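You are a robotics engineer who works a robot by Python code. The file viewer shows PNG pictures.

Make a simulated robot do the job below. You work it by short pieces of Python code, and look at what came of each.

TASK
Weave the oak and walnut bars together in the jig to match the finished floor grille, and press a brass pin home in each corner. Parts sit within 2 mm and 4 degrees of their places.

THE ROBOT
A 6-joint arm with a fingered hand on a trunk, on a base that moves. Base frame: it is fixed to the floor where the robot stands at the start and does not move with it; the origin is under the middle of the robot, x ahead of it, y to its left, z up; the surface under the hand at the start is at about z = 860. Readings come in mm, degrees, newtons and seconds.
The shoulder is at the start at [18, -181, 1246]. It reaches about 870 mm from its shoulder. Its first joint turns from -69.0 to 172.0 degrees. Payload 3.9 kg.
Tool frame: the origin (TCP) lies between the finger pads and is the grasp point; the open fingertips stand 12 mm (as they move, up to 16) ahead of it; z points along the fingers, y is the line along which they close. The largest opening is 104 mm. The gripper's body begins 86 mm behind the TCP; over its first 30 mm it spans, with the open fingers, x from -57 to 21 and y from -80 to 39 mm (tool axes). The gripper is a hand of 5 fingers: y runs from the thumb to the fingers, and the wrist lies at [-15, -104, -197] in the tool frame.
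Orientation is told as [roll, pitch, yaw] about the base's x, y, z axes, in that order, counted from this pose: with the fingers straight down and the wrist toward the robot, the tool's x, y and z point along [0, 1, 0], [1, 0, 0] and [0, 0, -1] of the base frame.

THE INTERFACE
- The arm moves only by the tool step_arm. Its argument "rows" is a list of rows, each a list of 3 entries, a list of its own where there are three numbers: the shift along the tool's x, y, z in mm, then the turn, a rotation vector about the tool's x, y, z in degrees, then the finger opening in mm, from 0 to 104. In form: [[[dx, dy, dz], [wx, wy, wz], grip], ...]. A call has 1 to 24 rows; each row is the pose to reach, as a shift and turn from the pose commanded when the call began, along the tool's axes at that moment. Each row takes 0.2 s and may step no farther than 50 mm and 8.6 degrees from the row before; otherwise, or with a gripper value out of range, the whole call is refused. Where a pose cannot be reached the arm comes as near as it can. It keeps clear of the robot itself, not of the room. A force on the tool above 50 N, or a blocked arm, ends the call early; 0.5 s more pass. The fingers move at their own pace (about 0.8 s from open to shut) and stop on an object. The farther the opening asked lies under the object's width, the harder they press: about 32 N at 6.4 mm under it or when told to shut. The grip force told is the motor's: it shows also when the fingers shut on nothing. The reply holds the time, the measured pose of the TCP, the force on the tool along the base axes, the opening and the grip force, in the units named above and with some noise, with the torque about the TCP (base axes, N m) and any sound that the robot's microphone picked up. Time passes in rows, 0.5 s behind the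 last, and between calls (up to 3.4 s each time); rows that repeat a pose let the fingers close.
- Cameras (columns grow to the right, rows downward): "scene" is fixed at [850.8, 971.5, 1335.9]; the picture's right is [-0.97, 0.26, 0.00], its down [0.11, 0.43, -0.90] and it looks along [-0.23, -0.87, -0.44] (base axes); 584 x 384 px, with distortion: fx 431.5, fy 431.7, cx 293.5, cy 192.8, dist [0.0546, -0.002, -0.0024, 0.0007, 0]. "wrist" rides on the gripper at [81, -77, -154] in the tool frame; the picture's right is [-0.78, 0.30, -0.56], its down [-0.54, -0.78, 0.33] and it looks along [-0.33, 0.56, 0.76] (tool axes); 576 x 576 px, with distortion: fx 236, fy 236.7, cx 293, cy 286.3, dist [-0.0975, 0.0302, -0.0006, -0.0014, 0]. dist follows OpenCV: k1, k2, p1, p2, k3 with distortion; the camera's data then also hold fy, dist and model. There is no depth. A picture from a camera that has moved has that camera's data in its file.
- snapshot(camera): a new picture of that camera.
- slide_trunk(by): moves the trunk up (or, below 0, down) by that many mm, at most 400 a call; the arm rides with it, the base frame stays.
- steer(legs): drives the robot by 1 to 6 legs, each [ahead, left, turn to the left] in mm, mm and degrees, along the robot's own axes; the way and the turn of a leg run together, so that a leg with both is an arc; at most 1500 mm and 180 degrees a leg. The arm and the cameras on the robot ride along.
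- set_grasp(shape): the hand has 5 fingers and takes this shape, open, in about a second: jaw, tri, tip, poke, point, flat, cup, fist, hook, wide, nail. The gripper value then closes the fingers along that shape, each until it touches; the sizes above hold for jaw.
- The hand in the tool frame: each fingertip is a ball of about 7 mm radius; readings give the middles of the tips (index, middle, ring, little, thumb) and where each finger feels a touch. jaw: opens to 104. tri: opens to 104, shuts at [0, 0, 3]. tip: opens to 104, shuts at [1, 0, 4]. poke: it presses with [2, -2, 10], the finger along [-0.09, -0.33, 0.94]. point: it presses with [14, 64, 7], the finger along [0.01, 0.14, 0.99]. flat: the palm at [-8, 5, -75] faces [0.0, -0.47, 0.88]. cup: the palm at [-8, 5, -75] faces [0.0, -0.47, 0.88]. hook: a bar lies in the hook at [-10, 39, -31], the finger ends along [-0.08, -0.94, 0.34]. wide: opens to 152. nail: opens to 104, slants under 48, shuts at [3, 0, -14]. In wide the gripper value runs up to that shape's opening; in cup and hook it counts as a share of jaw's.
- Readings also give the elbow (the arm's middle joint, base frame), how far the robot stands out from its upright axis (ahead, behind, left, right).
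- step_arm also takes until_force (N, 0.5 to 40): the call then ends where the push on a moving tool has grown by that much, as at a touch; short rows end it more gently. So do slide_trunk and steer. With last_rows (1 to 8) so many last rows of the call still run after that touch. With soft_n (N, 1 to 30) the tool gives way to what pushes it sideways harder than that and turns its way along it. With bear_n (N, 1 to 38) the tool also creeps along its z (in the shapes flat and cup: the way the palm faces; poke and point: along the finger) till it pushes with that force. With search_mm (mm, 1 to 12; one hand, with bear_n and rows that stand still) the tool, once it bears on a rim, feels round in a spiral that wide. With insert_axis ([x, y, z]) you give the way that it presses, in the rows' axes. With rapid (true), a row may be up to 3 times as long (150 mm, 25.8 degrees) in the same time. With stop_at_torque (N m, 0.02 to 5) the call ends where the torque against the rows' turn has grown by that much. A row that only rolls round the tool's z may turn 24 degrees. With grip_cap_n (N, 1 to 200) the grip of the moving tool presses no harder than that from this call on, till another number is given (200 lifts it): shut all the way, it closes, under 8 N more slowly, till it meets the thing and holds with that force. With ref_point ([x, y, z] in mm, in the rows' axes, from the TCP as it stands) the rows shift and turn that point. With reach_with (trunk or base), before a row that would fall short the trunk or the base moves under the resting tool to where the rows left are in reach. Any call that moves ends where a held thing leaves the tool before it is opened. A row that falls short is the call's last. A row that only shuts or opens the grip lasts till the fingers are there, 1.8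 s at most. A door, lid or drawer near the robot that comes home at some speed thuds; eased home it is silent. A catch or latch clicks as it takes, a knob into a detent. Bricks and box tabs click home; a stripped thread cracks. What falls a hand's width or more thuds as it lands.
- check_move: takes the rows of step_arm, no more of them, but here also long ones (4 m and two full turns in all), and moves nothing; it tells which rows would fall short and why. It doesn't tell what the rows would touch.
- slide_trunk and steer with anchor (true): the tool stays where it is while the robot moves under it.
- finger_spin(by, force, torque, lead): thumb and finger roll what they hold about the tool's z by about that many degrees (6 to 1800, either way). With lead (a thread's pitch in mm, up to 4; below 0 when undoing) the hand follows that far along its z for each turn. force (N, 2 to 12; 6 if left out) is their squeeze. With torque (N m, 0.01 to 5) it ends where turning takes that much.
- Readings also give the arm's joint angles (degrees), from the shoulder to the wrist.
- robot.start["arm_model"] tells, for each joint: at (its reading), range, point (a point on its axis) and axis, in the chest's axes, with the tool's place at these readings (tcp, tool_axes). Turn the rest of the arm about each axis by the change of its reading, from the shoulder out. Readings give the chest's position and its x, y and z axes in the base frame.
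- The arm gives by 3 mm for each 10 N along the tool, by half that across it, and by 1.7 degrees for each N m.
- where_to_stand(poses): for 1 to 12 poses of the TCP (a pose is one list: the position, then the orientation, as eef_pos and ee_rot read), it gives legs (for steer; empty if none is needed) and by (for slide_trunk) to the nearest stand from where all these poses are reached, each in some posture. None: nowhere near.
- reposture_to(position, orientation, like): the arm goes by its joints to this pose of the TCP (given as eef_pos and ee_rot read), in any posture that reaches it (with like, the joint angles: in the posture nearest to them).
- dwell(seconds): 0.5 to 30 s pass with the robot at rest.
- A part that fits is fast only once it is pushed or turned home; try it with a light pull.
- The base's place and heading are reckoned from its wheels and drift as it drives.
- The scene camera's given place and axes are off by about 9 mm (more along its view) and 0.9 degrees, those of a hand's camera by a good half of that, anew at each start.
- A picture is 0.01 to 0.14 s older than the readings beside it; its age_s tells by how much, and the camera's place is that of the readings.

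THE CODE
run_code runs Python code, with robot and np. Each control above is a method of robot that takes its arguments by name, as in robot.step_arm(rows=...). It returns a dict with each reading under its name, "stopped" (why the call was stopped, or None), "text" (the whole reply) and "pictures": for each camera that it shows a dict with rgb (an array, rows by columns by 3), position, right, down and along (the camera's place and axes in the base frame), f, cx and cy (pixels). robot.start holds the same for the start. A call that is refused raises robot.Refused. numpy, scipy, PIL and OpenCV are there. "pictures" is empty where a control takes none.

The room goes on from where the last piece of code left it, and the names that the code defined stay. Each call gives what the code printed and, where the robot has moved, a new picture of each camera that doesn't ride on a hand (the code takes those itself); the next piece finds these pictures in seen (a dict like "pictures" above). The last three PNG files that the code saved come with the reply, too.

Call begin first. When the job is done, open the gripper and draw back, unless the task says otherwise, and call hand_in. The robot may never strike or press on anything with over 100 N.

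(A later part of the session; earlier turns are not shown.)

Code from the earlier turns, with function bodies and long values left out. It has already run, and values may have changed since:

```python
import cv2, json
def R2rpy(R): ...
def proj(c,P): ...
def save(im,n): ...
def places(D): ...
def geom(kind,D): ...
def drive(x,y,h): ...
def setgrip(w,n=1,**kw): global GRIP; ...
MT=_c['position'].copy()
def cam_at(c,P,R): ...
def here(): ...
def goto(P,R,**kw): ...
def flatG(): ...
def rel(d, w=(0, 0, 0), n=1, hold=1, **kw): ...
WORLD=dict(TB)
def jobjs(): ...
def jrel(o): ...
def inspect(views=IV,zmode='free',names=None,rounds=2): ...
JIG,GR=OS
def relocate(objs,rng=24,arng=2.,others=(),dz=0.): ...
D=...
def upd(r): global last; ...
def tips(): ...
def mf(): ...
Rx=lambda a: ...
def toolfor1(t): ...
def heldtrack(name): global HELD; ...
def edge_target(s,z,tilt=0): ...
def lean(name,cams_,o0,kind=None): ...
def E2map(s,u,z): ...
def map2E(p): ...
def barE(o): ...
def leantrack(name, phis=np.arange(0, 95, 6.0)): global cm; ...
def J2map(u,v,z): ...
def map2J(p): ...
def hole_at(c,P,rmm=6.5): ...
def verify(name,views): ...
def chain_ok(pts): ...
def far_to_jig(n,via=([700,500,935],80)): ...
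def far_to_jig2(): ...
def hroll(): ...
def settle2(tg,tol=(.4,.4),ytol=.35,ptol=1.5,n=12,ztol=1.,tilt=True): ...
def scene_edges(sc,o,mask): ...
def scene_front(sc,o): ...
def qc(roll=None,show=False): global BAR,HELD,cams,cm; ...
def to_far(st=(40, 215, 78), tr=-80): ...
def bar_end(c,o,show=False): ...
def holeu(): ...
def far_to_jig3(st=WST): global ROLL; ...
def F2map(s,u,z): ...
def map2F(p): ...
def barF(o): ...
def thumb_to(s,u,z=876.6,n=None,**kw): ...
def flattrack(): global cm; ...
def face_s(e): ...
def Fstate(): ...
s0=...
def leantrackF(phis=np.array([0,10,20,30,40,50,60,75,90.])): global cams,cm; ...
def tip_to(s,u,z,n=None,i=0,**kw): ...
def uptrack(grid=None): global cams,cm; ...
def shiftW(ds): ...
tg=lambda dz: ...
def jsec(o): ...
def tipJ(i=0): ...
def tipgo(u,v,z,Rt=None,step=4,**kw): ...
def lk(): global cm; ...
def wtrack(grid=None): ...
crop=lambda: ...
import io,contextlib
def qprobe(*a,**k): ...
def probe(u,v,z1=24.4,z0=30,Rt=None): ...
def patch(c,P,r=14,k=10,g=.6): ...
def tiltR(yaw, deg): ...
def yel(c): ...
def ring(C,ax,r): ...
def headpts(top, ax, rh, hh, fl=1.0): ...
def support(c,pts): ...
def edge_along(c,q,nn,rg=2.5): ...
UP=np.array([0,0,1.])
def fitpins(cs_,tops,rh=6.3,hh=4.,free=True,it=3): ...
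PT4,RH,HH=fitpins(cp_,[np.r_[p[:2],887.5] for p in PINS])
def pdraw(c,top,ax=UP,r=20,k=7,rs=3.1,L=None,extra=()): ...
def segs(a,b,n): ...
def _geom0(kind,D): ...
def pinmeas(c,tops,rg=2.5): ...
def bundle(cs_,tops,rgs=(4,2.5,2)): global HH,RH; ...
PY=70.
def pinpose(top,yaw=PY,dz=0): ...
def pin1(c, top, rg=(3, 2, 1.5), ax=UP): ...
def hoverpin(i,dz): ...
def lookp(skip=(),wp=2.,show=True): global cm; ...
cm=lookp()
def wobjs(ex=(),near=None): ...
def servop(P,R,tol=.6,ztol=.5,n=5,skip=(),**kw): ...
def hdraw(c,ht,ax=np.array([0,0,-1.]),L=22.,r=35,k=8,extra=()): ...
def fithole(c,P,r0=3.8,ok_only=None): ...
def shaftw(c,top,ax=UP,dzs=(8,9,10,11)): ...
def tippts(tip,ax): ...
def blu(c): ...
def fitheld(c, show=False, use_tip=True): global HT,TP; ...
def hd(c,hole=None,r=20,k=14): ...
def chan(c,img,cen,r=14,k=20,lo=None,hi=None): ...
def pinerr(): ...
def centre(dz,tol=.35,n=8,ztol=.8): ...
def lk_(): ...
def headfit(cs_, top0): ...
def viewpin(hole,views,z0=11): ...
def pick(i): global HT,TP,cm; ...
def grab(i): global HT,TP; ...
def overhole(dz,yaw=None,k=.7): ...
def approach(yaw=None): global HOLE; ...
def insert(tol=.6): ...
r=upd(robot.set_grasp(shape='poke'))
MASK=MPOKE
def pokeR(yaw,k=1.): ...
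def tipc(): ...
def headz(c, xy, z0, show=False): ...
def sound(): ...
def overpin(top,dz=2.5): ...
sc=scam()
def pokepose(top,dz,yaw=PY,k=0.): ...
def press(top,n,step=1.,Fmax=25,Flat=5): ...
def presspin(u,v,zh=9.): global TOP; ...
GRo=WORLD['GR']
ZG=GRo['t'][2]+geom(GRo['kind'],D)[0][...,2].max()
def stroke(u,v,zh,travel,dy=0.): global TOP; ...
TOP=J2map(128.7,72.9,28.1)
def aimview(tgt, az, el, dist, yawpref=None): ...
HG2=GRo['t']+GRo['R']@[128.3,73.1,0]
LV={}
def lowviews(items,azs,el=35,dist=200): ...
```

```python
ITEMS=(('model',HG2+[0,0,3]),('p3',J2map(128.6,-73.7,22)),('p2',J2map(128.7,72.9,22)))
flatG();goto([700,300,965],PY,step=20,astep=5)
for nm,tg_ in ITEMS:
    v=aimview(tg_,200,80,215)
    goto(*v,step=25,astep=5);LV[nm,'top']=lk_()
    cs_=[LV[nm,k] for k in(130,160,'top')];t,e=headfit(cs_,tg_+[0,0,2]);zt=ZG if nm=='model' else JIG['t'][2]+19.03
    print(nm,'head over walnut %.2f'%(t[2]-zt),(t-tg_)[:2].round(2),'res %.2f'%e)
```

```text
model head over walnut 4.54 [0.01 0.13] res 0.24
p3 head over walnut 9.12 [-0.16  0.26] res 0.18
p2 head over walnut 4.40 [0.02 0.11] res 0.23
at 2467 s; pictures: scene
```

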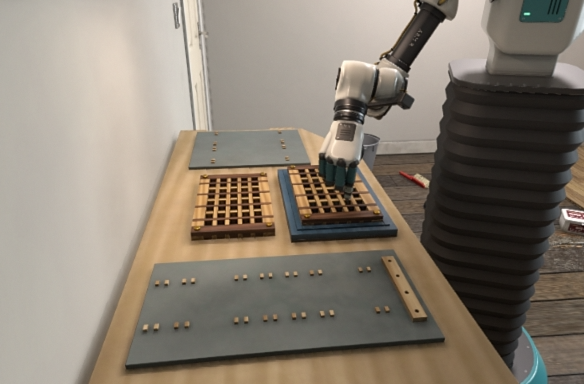

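```python
zt=JIG['t'][2]+19.03;tg_=J2map(128.6,-73.7,22);cs_=[LV['p3',k] for k in(130,160,'top')]
rows=[]
for z in(4.5,9.1):
    t=np.r_[tg_[:2],zt+z];row=[]
    for c in cs_:
        im=patch(c,tg_,22,10).copy();a=proj(c,tg_).ravel()
        for q in (support(c,headpts(t,UP,RH,HH))-a+22)*10-.5: cv2.circle(im,tuple(q.round().astype(int).tolist()),2,(0,0,255),-1)
        o=WORLD['@Ww1']
        for e_ in geom(o['kind'],D)[0]:
            if abs(e_[0,2]-19.03)<.1 and abs(e_[1,2]-19.03)<.1:
                for q in (proj(c,(e_[0]+(e_[1]-e_[0])*np.linspace(0,1,15)[:,None])@o['R'].T+o['t'])-a+22)*10-.5:
                    if np.isfinite(q).all(): cv2.circle(im,tuple(q.round().astype(int).tolist()),1,(0,255,0),-1)
        row.append(im)
    rows.append(np.hstack(row))
save(np.vstack(rows),'a.png')
```

```text
Traceback (most recent call last):
  File "code279", line 12, in <module>
    if np.isfinite(q).all(): cv2.circle(im,tuple(q.round().astype(int).tolist()),1,(0,255,0),-1)
                             ~~~~~~~~~~^^^^^^^^^^^^^^^^^^^^^^^^^^^^^^^^^^^^^^^^^^^^^^^^^^^^^^^^^
cv2.error: OpenCV(4.12.0) :-1: error: (-5:Bad argument) in function 'circle'
> Overload resolution failed:
>  - Can't parse 'center'. Sequence item with index 0 has a wrong type
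>  - Can't parse 'center'. Sequence item with index 0 has a wrong type
at 2467 s; pictures: none, as the robot has not moved
```

```python
def pinoverlay(c,tg_,t,o,r=22,k=10):
    im=patch(c,tg_,r,k).copy();a=proj(c,tg_).ravel()
    def dots(uv,col,s):
        for q in (uv-a+r)*k-.5:
            if np.isfinite(q).all() and np.abs(q).max()<3000: cv2.circle(im,(int(round(q[0])),int(round(q[1]))),s,col,-1)
    dots(support(c,headpts(t,UP,RH,HH)),(0,0,255),2)
    for e_ in geom(o['kind'],D)[0]:
        if abs(e_[0,2]-19.03)<.1 and abs(e_[1,2]-19.03)<.1: dots(proj(c,(e_[0]+(e_[1]-e_[0])*np.linspace(0,1,15)[:,None])@o['R'].T+o['t']),(0,255,0),1)
    return im
save(np.vstack([np.hstack([pinoverlay(c,tg_,np.r_[tg_[:2],zt+z],WORLD['@Ww1']) for c in cs_]) for z in(4.5,9.1)]),'a.png')
```

```text
at 2467 s; pictures: a.png
```

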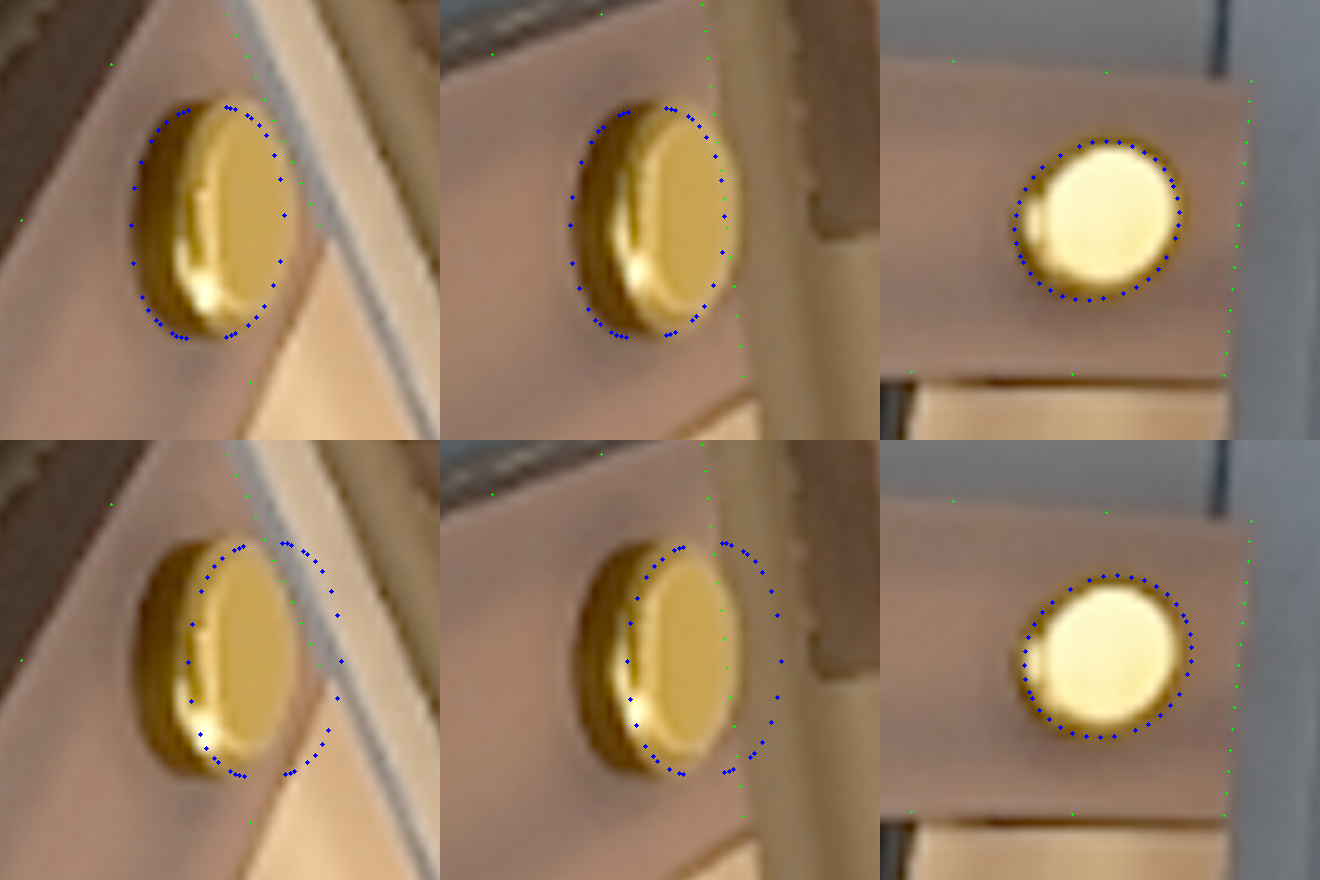

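```python
rows=[]
for nm,tg_ in ITEMS:
    z_=ZG if nm=='model' else zt
    rows.append(np.hstack([pinoverlay(LV[nm,k],tg_,np.r_[tg_[:2],z_+4.8],GRo if nm=='model' else WORLD['@Ww1'],r=20) for k in(130,160,'top')]))
save(np.vstack(rows),'a.png')
```

```text
at 2467 s; pictures: a.png
```

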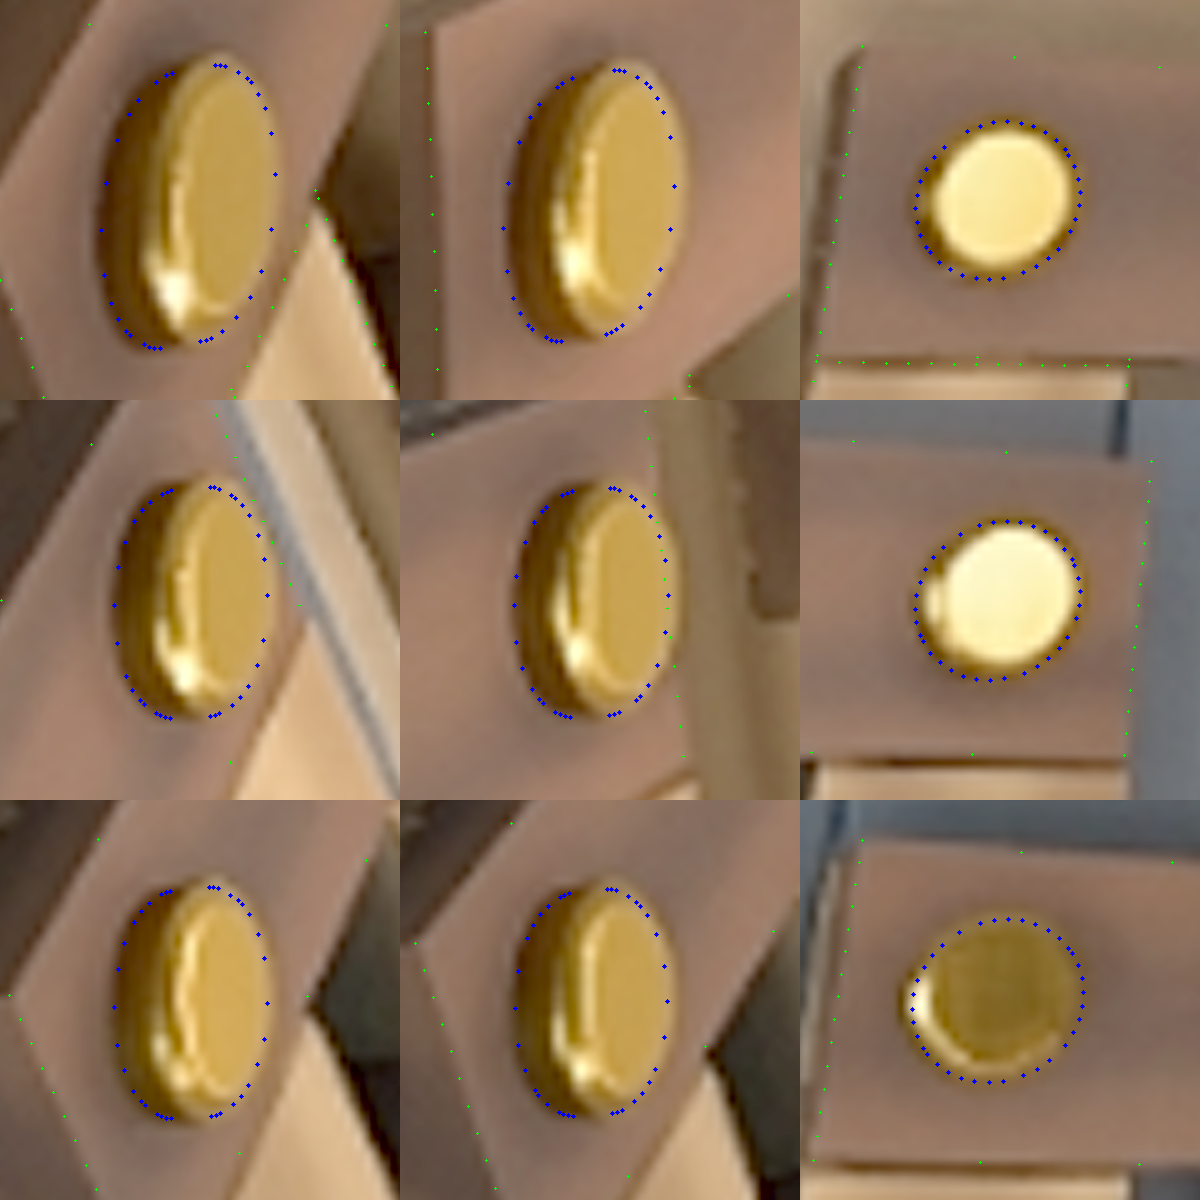

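```python
def overview(o,zt_):
    for el,az,dist in((75,120,300),(70,150,300),(65,100,300),(60,130,320)):
        v=aimview(np.r_[o['t'][:2],zt_],az,el,dist)
        if v is not None: print(el,az,v[0],R2rpy(v[1]));return v
def orthoF(c,o,z,s=3):
    us=(np.arange(int(310*s))+.5)/s-155;vs=(np.arange(int(200*s))+.5)/s-100;U,V=np.meshgrid(us,-vs)
    Q=o['t'][:2]+np.stack([U,V],-1)@o['R'][:2,:2].T;uv=np.nan_to_num(proj(c,np.dstack([Q,np.full_like(U,z)])),nan=-10).astype(np.float32)
    return (255*(cv2.remap(c['rgb'],uv[...,0],uv[...,1],cv2.INTER_CUBIC)/255.)**.75).astype(np.uint8)
for P_,y_ in(([650,260,1030],50),([640,200,1040],20),([860,230,1010],50),([850,170,1020],20)): print(chain_ok([(np.array(P_,float),y_)]))
```

```text
[(np.float64(0.0), 34, [15.0, 44.0, 101.0, 35.0, -77.0, 18.0])]
[(np.float64(0.0), 27, [5.0, 48.0, 112.0, 21.0, -88.0, 53.0])]
[(np.float64(32.6), 2, [74.0, 38.0, 4.0, 32.0, -51.0, -40.0])]
[(np.float64(0.0), 35, [43.0, 43.0, 48.0, 22.0, -63.0, 14.0])]
at 2467 s; pictures: none, as the robot has not moved
```

```python
flatG();goto([620,260,1000],50,step=25);goto([650,230,1030],50,step=25);cj=lk_()
goto([850,170,1010],20,step=25);cg=lk_()
save(np.vstack([orthoF(cj,JIG,zt),orthoF(cg,GRo,ZG)]),'a.png');save(np.hstack([cj['rgb'],cg['rgb']]),'b.png')
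```

```text
at 2473 s; pictures: scene, a.png, b.png
```

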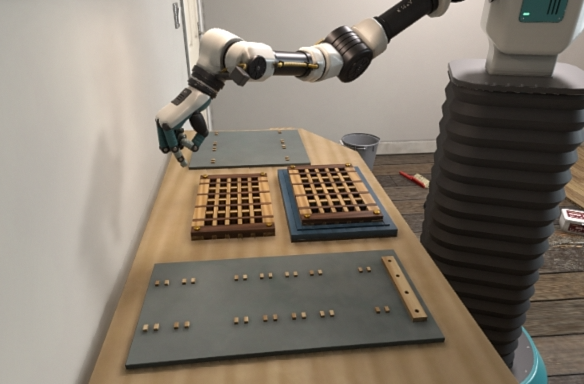

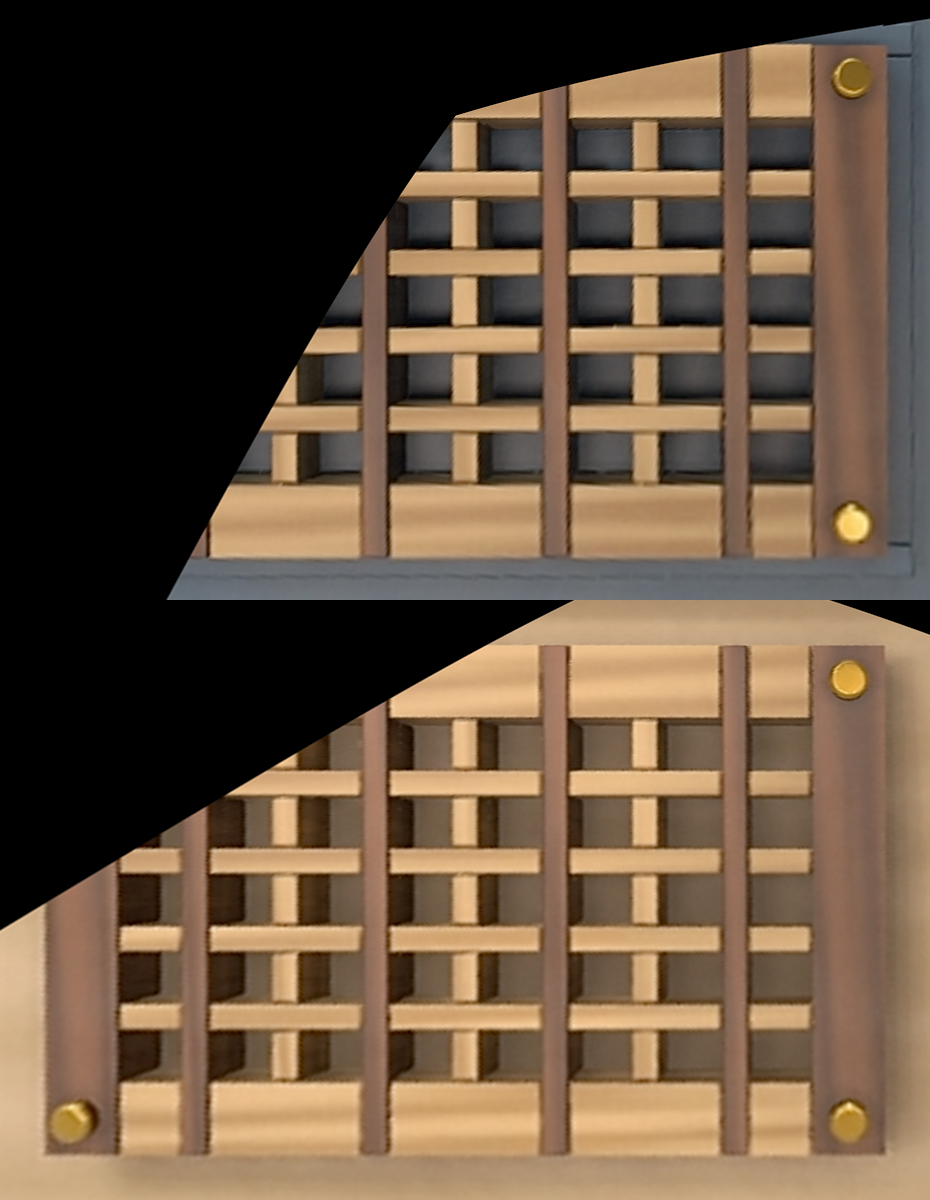

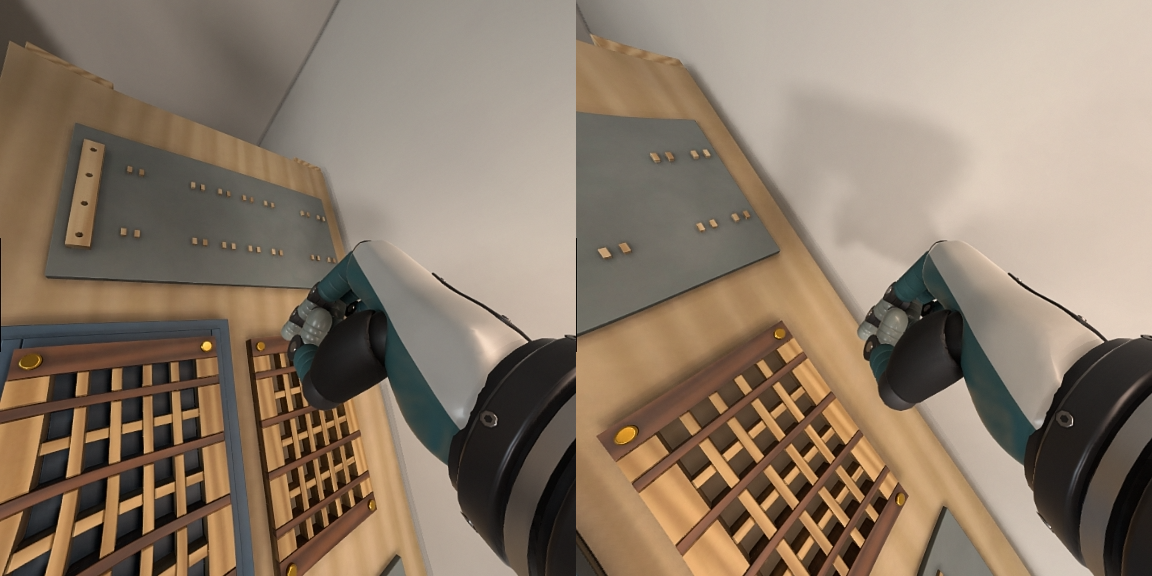

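```python
print(mf());flatG();goto([680,280,1000],50,step=25);goto([580,360,975],PY,step=25);drive(-33,-270,63);flatG();print(here()[0])
relocate(jobjs())
IT2=(('p0',J2map(-128.4,72.6,22)),('p1',J2map(-128.6,-74.,22)))
for nm,tg_ in IT2:
    for az in(160,190,220,250):
        v=aimview(tg_,az,35,200);print(nm,az,None if v is None else (v[0].round(),R2rpy(v[1]).round(),(v[0]+v[1]@MT).round()))
```

```text
[-0.21  0.15  0.22]
base [-38.9, -264.2, 62.9] None [596.0, 321.0, 284.0, 414.0]
[526.83  64.41 977.2 ]
relocate [ 1.5 -3.   0.   0. ] score 4.09 next 3.70
look 1212 tool [528.02  61.59 976.2 ] [-0.11  0.17 71.12] shift [ 0.29  0.38 -0.3 ] res 0.17 n 586 
p0 160 (array([451., 110., 937.]), array([-23., -20.,  64.]), array([ 285.,   69., 1015.]))
p0 190 (array([448.,  -4., 937.]), array([-23., -20.,  54.]), array([ 277.,  -16., 1015.]))
p0 220 (array([480., -52., 937.]), array([-23., -20.,  64.]), array([ 313.,  -92., 1015.]))
p0 250 (array([ 549., -100.,  937.]), array([-23., -20.,  64.]), array([ 383., -141., 1015.]))
p1 160 (array([597.,  90., 937.]), array([-23., -20.,  64.]), array([ 430.,   49., 1015.]))
p1 190 (array([594., -24., 937.]), array([-23., -20.,  54.]), array([ 423.,  -35., 1015.]))
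p1 220 (array([625., -72., 937.]), array([-23., -20.,  64.]), array([ 459., -112., 1015.]))
p1 250 (array([ 695., -120.,  937.]), array([-23., -20.,  64.]), array([ 528., -161., 1015.]))
at 2482 s; pictures: scene
```

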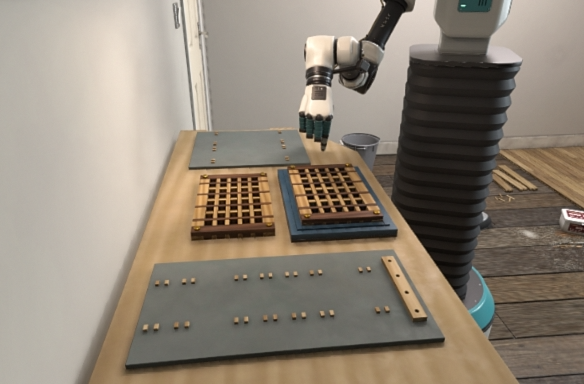

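```python
lowviews(IT2,(160,250))
flatG();goto([600,-20,965],PY,step=20,astep=5)
for nm,tg_ in IT2[::-1]:
    v=aimview(tg_,200,80,215);goto(*v,step=25,astep=5);LV[nm,'top']=lk_()
rows=[]
for nm,tg_ in IT2:
    rows.append(np.hstack([pinoverlay(LV[nm,k],tg_,np.r_[tg_[:2],zt+4.8],WORLD['@Ww0'],r=20) for k in(160,250,'top')]))
save(np.vstack(rows),'a.png')
```

```text
at 2500 s; pictures: scene, a.png
```

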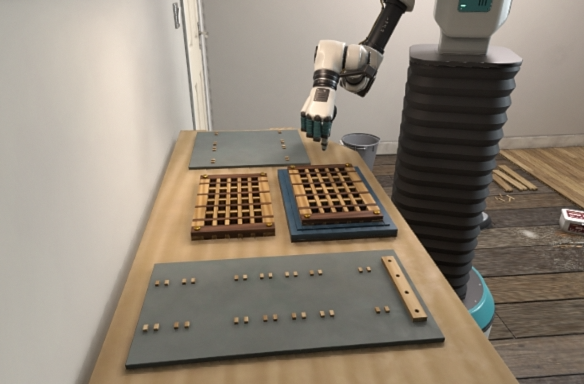

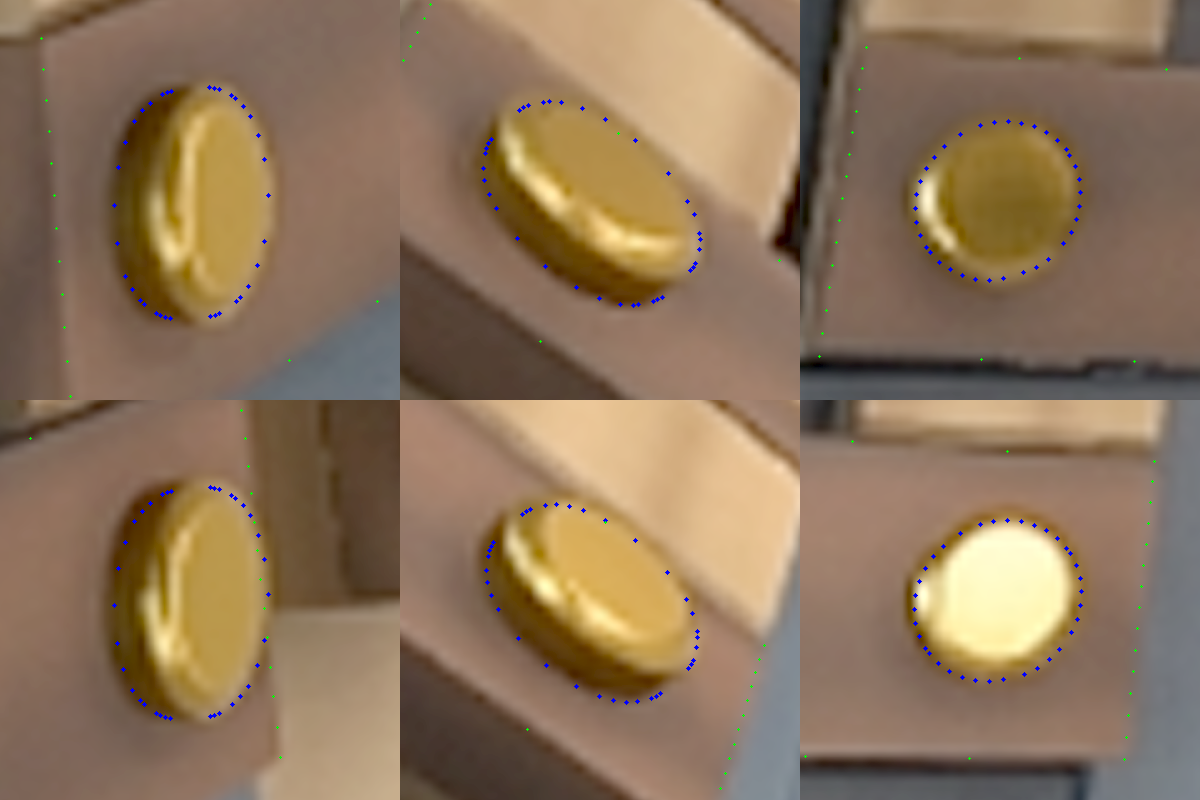

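```python
flatG()
VW=[([570,-10,945],60),([590,70,945],85),([590,110,950],70),([580,120,950],40),([560,90,950],20),([560,20,945],25),([540,-20,945],85)]
ck=chain_ok([(np.array(p,float),y) for p,y in VW]);print(ck)
VW=[v for v,k in zip(VW,ck) if k[0]<.5]
with contextlib.redirect_stdout(io.StringIO()): cs=inspect(VW,zmode='free')
pl=places(D)
for k in WORLD:
    if k[0]=='@':
        t,a=jrel(WORLD[k]);print(k,'off',(t-np.array(pl[k[1:]][1],float)).round(2),'yaw %.2f'%a)
flatG();goto([600,50,1040],60,step=25);cj2=lk_()
goto([640,-60,1020],75,step=25);cj3=lk_()
save(np.vstack([orthoF(cj2,JIG,zt),orthoF(cj3,GRo,ZG)]),'a.png');save(np.hstack([cj2['rgb'],cj3['rgb']]),'b.png')
```

```text
[(np.float64(0.0), 38, [13.0, 33.0, 93.0, 31.0, -69.0, 4.0]), (np.float64(0.0), 43, [36.0, 26.0, 65.0, 42.0, -72.0, -35.0]), (np.float64(0.0), 42, [40.0, 19.0, 62.0, 26.0, -67.0, -18.0]), (np.float64(0.0), 34, [38.0, 11.0, 64.0, -2.0, -66.0, 18.0]), (np.float64(0.0), 31, [32.0, 8.0, 71.0, -16.0, -74.0, 40.0]), (np.float64(0.0), 31, [20.0, 16.0, 88.0, -5.0, -77.0, 35.0]), (np.float64(0.0), 38, [11.0, 39.0, 96.0, 52.0, -70.0, -20.0])]
@O0 off [-0.19  0.32  0.15] yaw 0.11
@O2 off [0.2  0.39 0.4 ] yaw 0.02
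@O1 off [-0.01  0.27  0.28] yaw 0.06
@Lw1 off [ 0.02 -0.06 -0.19] yaw 0.10
@Ln3 off [ 0.2  -0.19  0.96] yaw 0.12
@Ln2 off [ 0.42 -0.28  0.67] yaw 0.16
@Ln1 off [-0.51 -0.27  0.71] yaw 0.25
@Lw0 off [-0.57 -0.88  0.3 ] yaw 0.06
@Ln0 off [-0.07 -0.42  0.35] yaw 0.15
@Wn3 off [ 0.29 -0.46  0.39] yaw -0.03
@Ww1 off [ 0.41 -0.36  0.35] yaw -0.19
@Wn2 off [ 0.11 -0.35  0.26] yaw 0.06
@Ww0 off [-0.25 -0.55  0.26] yaw -0.02
@Wn1 off [-0.06 -0.21  0.08] yaw 0.02
@Wn0 off [-0.28 -0.39  0.17] yaw 0.10
at 2518 s; pictures: scene, a.png, b.png
```

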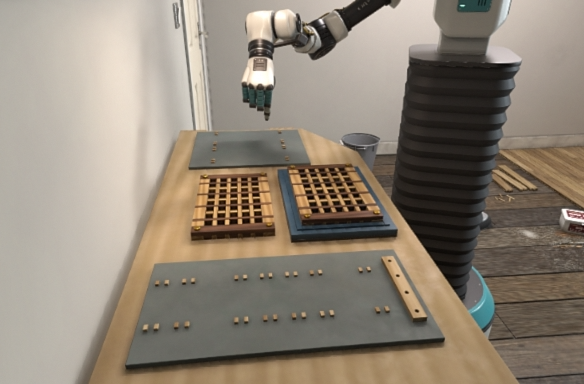

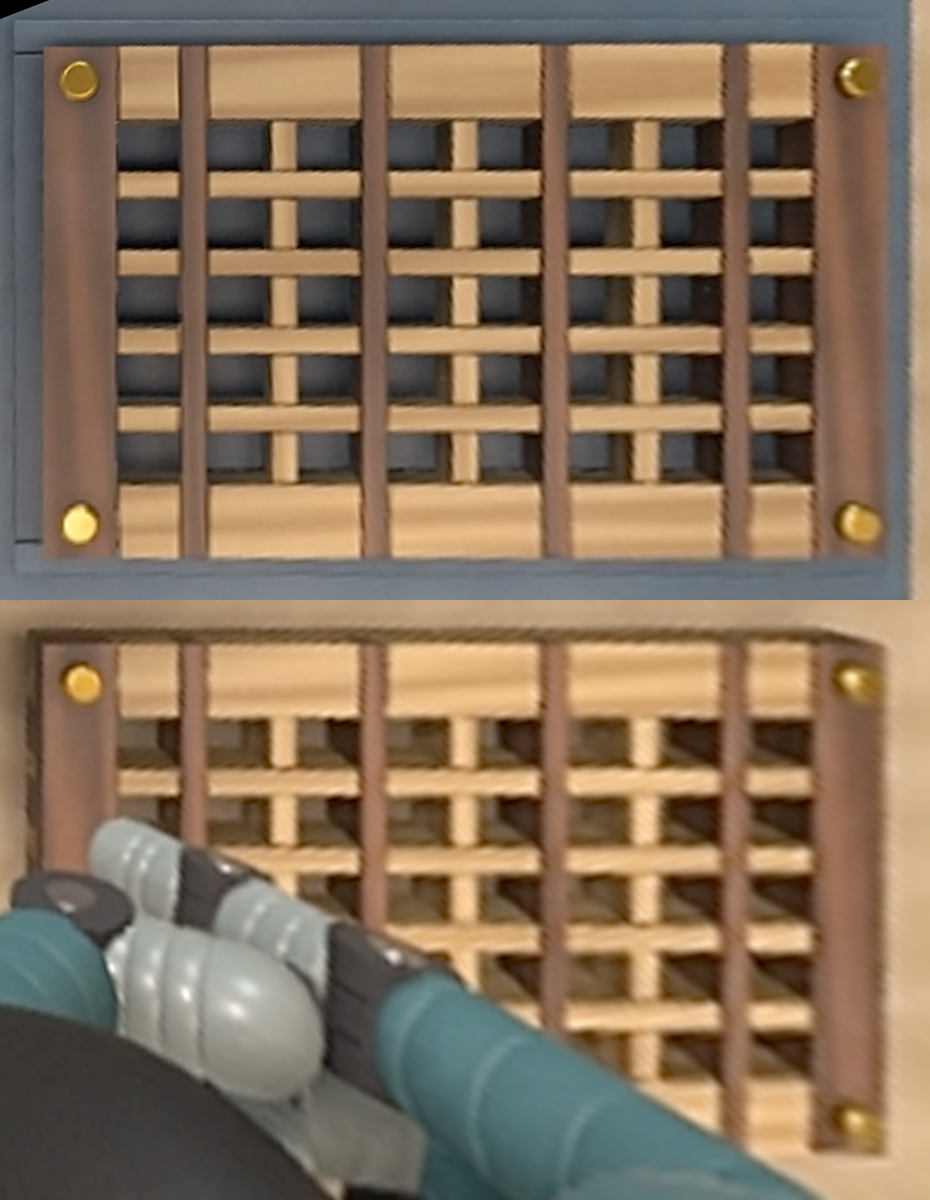

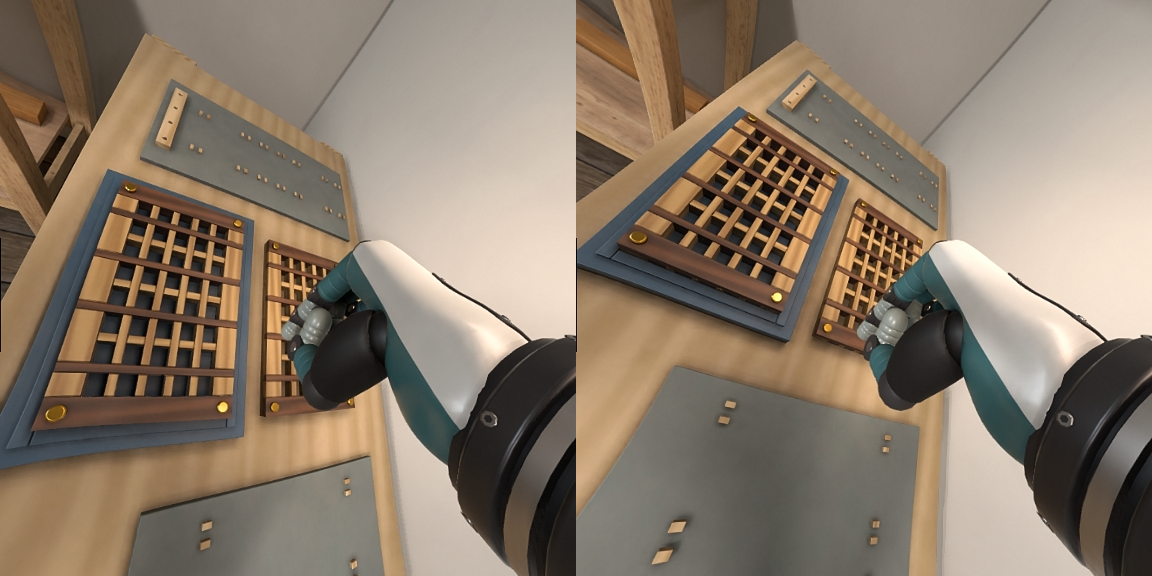

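```python
flatG();print(chain_ok([([560,-110,1080],65)]));goto([560,-110,1080],65,step=25)
r=upd(robot.set_grasp(shape='jaw'));SHAPE='jaw';setgrip(104,3,grip_cap_n=200)
r=upd(robot.dwell(seconds=3));print(r['text'][:600])
sc=robot.snapshot(camera='scene')['pictures']['scene']['rgb'];s0=robot.start['pictures']['scene']['rgb']
save(np.hstack([cv2.resize(i_[110:384,110:470],None,fx=2.2,fy=2.2,interpolation=cv2.INTER_CUBIC) for i_ in(s0,sc)]),'a.png')
save(np.hstack([s0,sc]),'b.png')
```

```text
[(np.float64(63.0), 25, [-20.0, 97.0, 119.0, 70.0, -37.0, 33.0])]
Traceback (most recent call last):
  File "code287", line 1, in <module>
    flatG();print(chain_ok([([560,-110,1080],65)]));goto([560,-110,1080],65,step=25)
                                                    ~~~~^^^^^^^^^^^^^^^^^^^^^^^^^^^^
  File "code25", line 16, in goto
    return move(*torep(P,R),**kw)
  File "code7", line 23, in move
    if w[0]>2: raise RuntimeError('out of reach %s'%(w,))
               ^^^^^^^^^^^^^^^^^^^^^^^^^^^^^^^^^^^^^^^^^^
RuntimeError: out of reach (np.float64(62.12628638852962), np.float64(25.039467536487777), np.float64(1164.7204479685968), array([-19.41,  95.56, 118.96,  69.57, -38.87,  32.51]))
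at 2518 s; pictures: none, as the robot has not moved
```

```python
for P_ in([600,-40,1070],[580,-20,1060],[620,-50,1050]):
    ck=chain_ok([(np.array(P_,float),65)])[0];print(P_,ck)
    if ck[0]<.5: goto(P_,65,step=25);break
r=upd(robot.set_grasp(shape='jaw'));SHAPE='jaw';setgrip(104,3,grip_cap_n=200)
r=upd(robot.dwell(seconds=3));print(r['text'][:600])
sc=robot.snapshot(camera='scene')['pictures']['scene']['rgb'];s0=robot.start['pictures']['scene']['rgb']
save(np.hstack([cv2.resize(i_[110:384,110:470],None,fx=2.2,fy=2.2,interpolation=cv2.INTER_CUBIC) for i_ in(s0,sc)]),'a.png')
save(np.hstack([s0,sc]),'b.png')
```

```text
[600, -40, 1070] (np.float64(0.0), 38, [17.0, 51.0, 102.0, 51.0, -77.0, 7.0])
time_s: 2523.7
eef_pos: [594.1, -32.8, 1073.3]
ee_rot: [0.1, -0.1, 65.7]
force: [-0.3, 0.1, 0.0]
mean force: [-0.11, 0.01, -0.09]
moment: [0.0, 0.03, 0.04]
grip_width: 102.0
finger_force: 0.1
shape: jaw
fingertips: [[5.7, 58.2, 2.7], [-11.1, 59.5, 4.2], [-27.6, 59.5, 0.9], [-42.8, 56.1, -19.2], [-0.4, -59.3, 2.6]]
joint angles: [16.5, 52.4, 0.0, 103.3, 51.0, -77.5, 8.0]
elbow: [401.3, -381.4, 1159.8]
trunk travel left (down, up): [-445.0, 12.0]
robot x, y, heading: [-38.9, -264.1, 62.9]
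stands out: [570.0, 321.0, 284.0, 521.0]
chest position: [-46.2, -291.8, 1341.3]
chest axes: [[0.4563, 0.889
at 2524 s; pictures: scene, a.png, b.png
```

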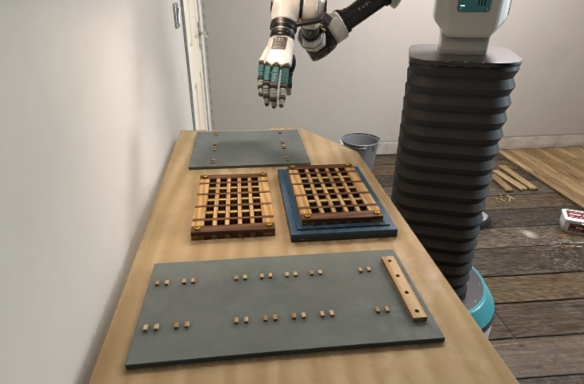

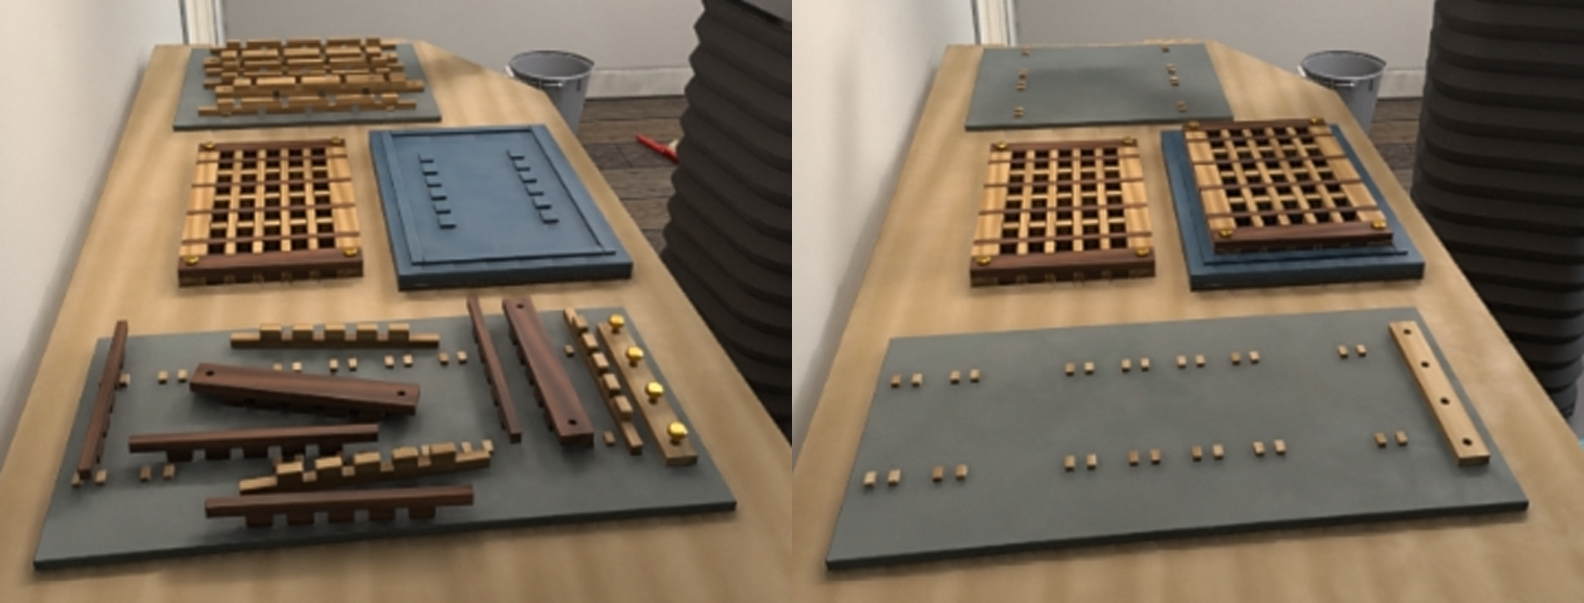

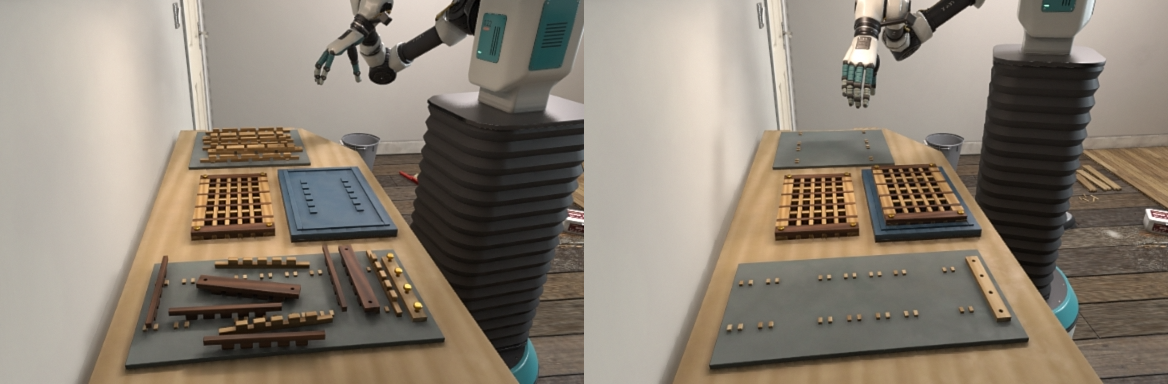

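Request:
hand_in()

```text
Handed in.
```

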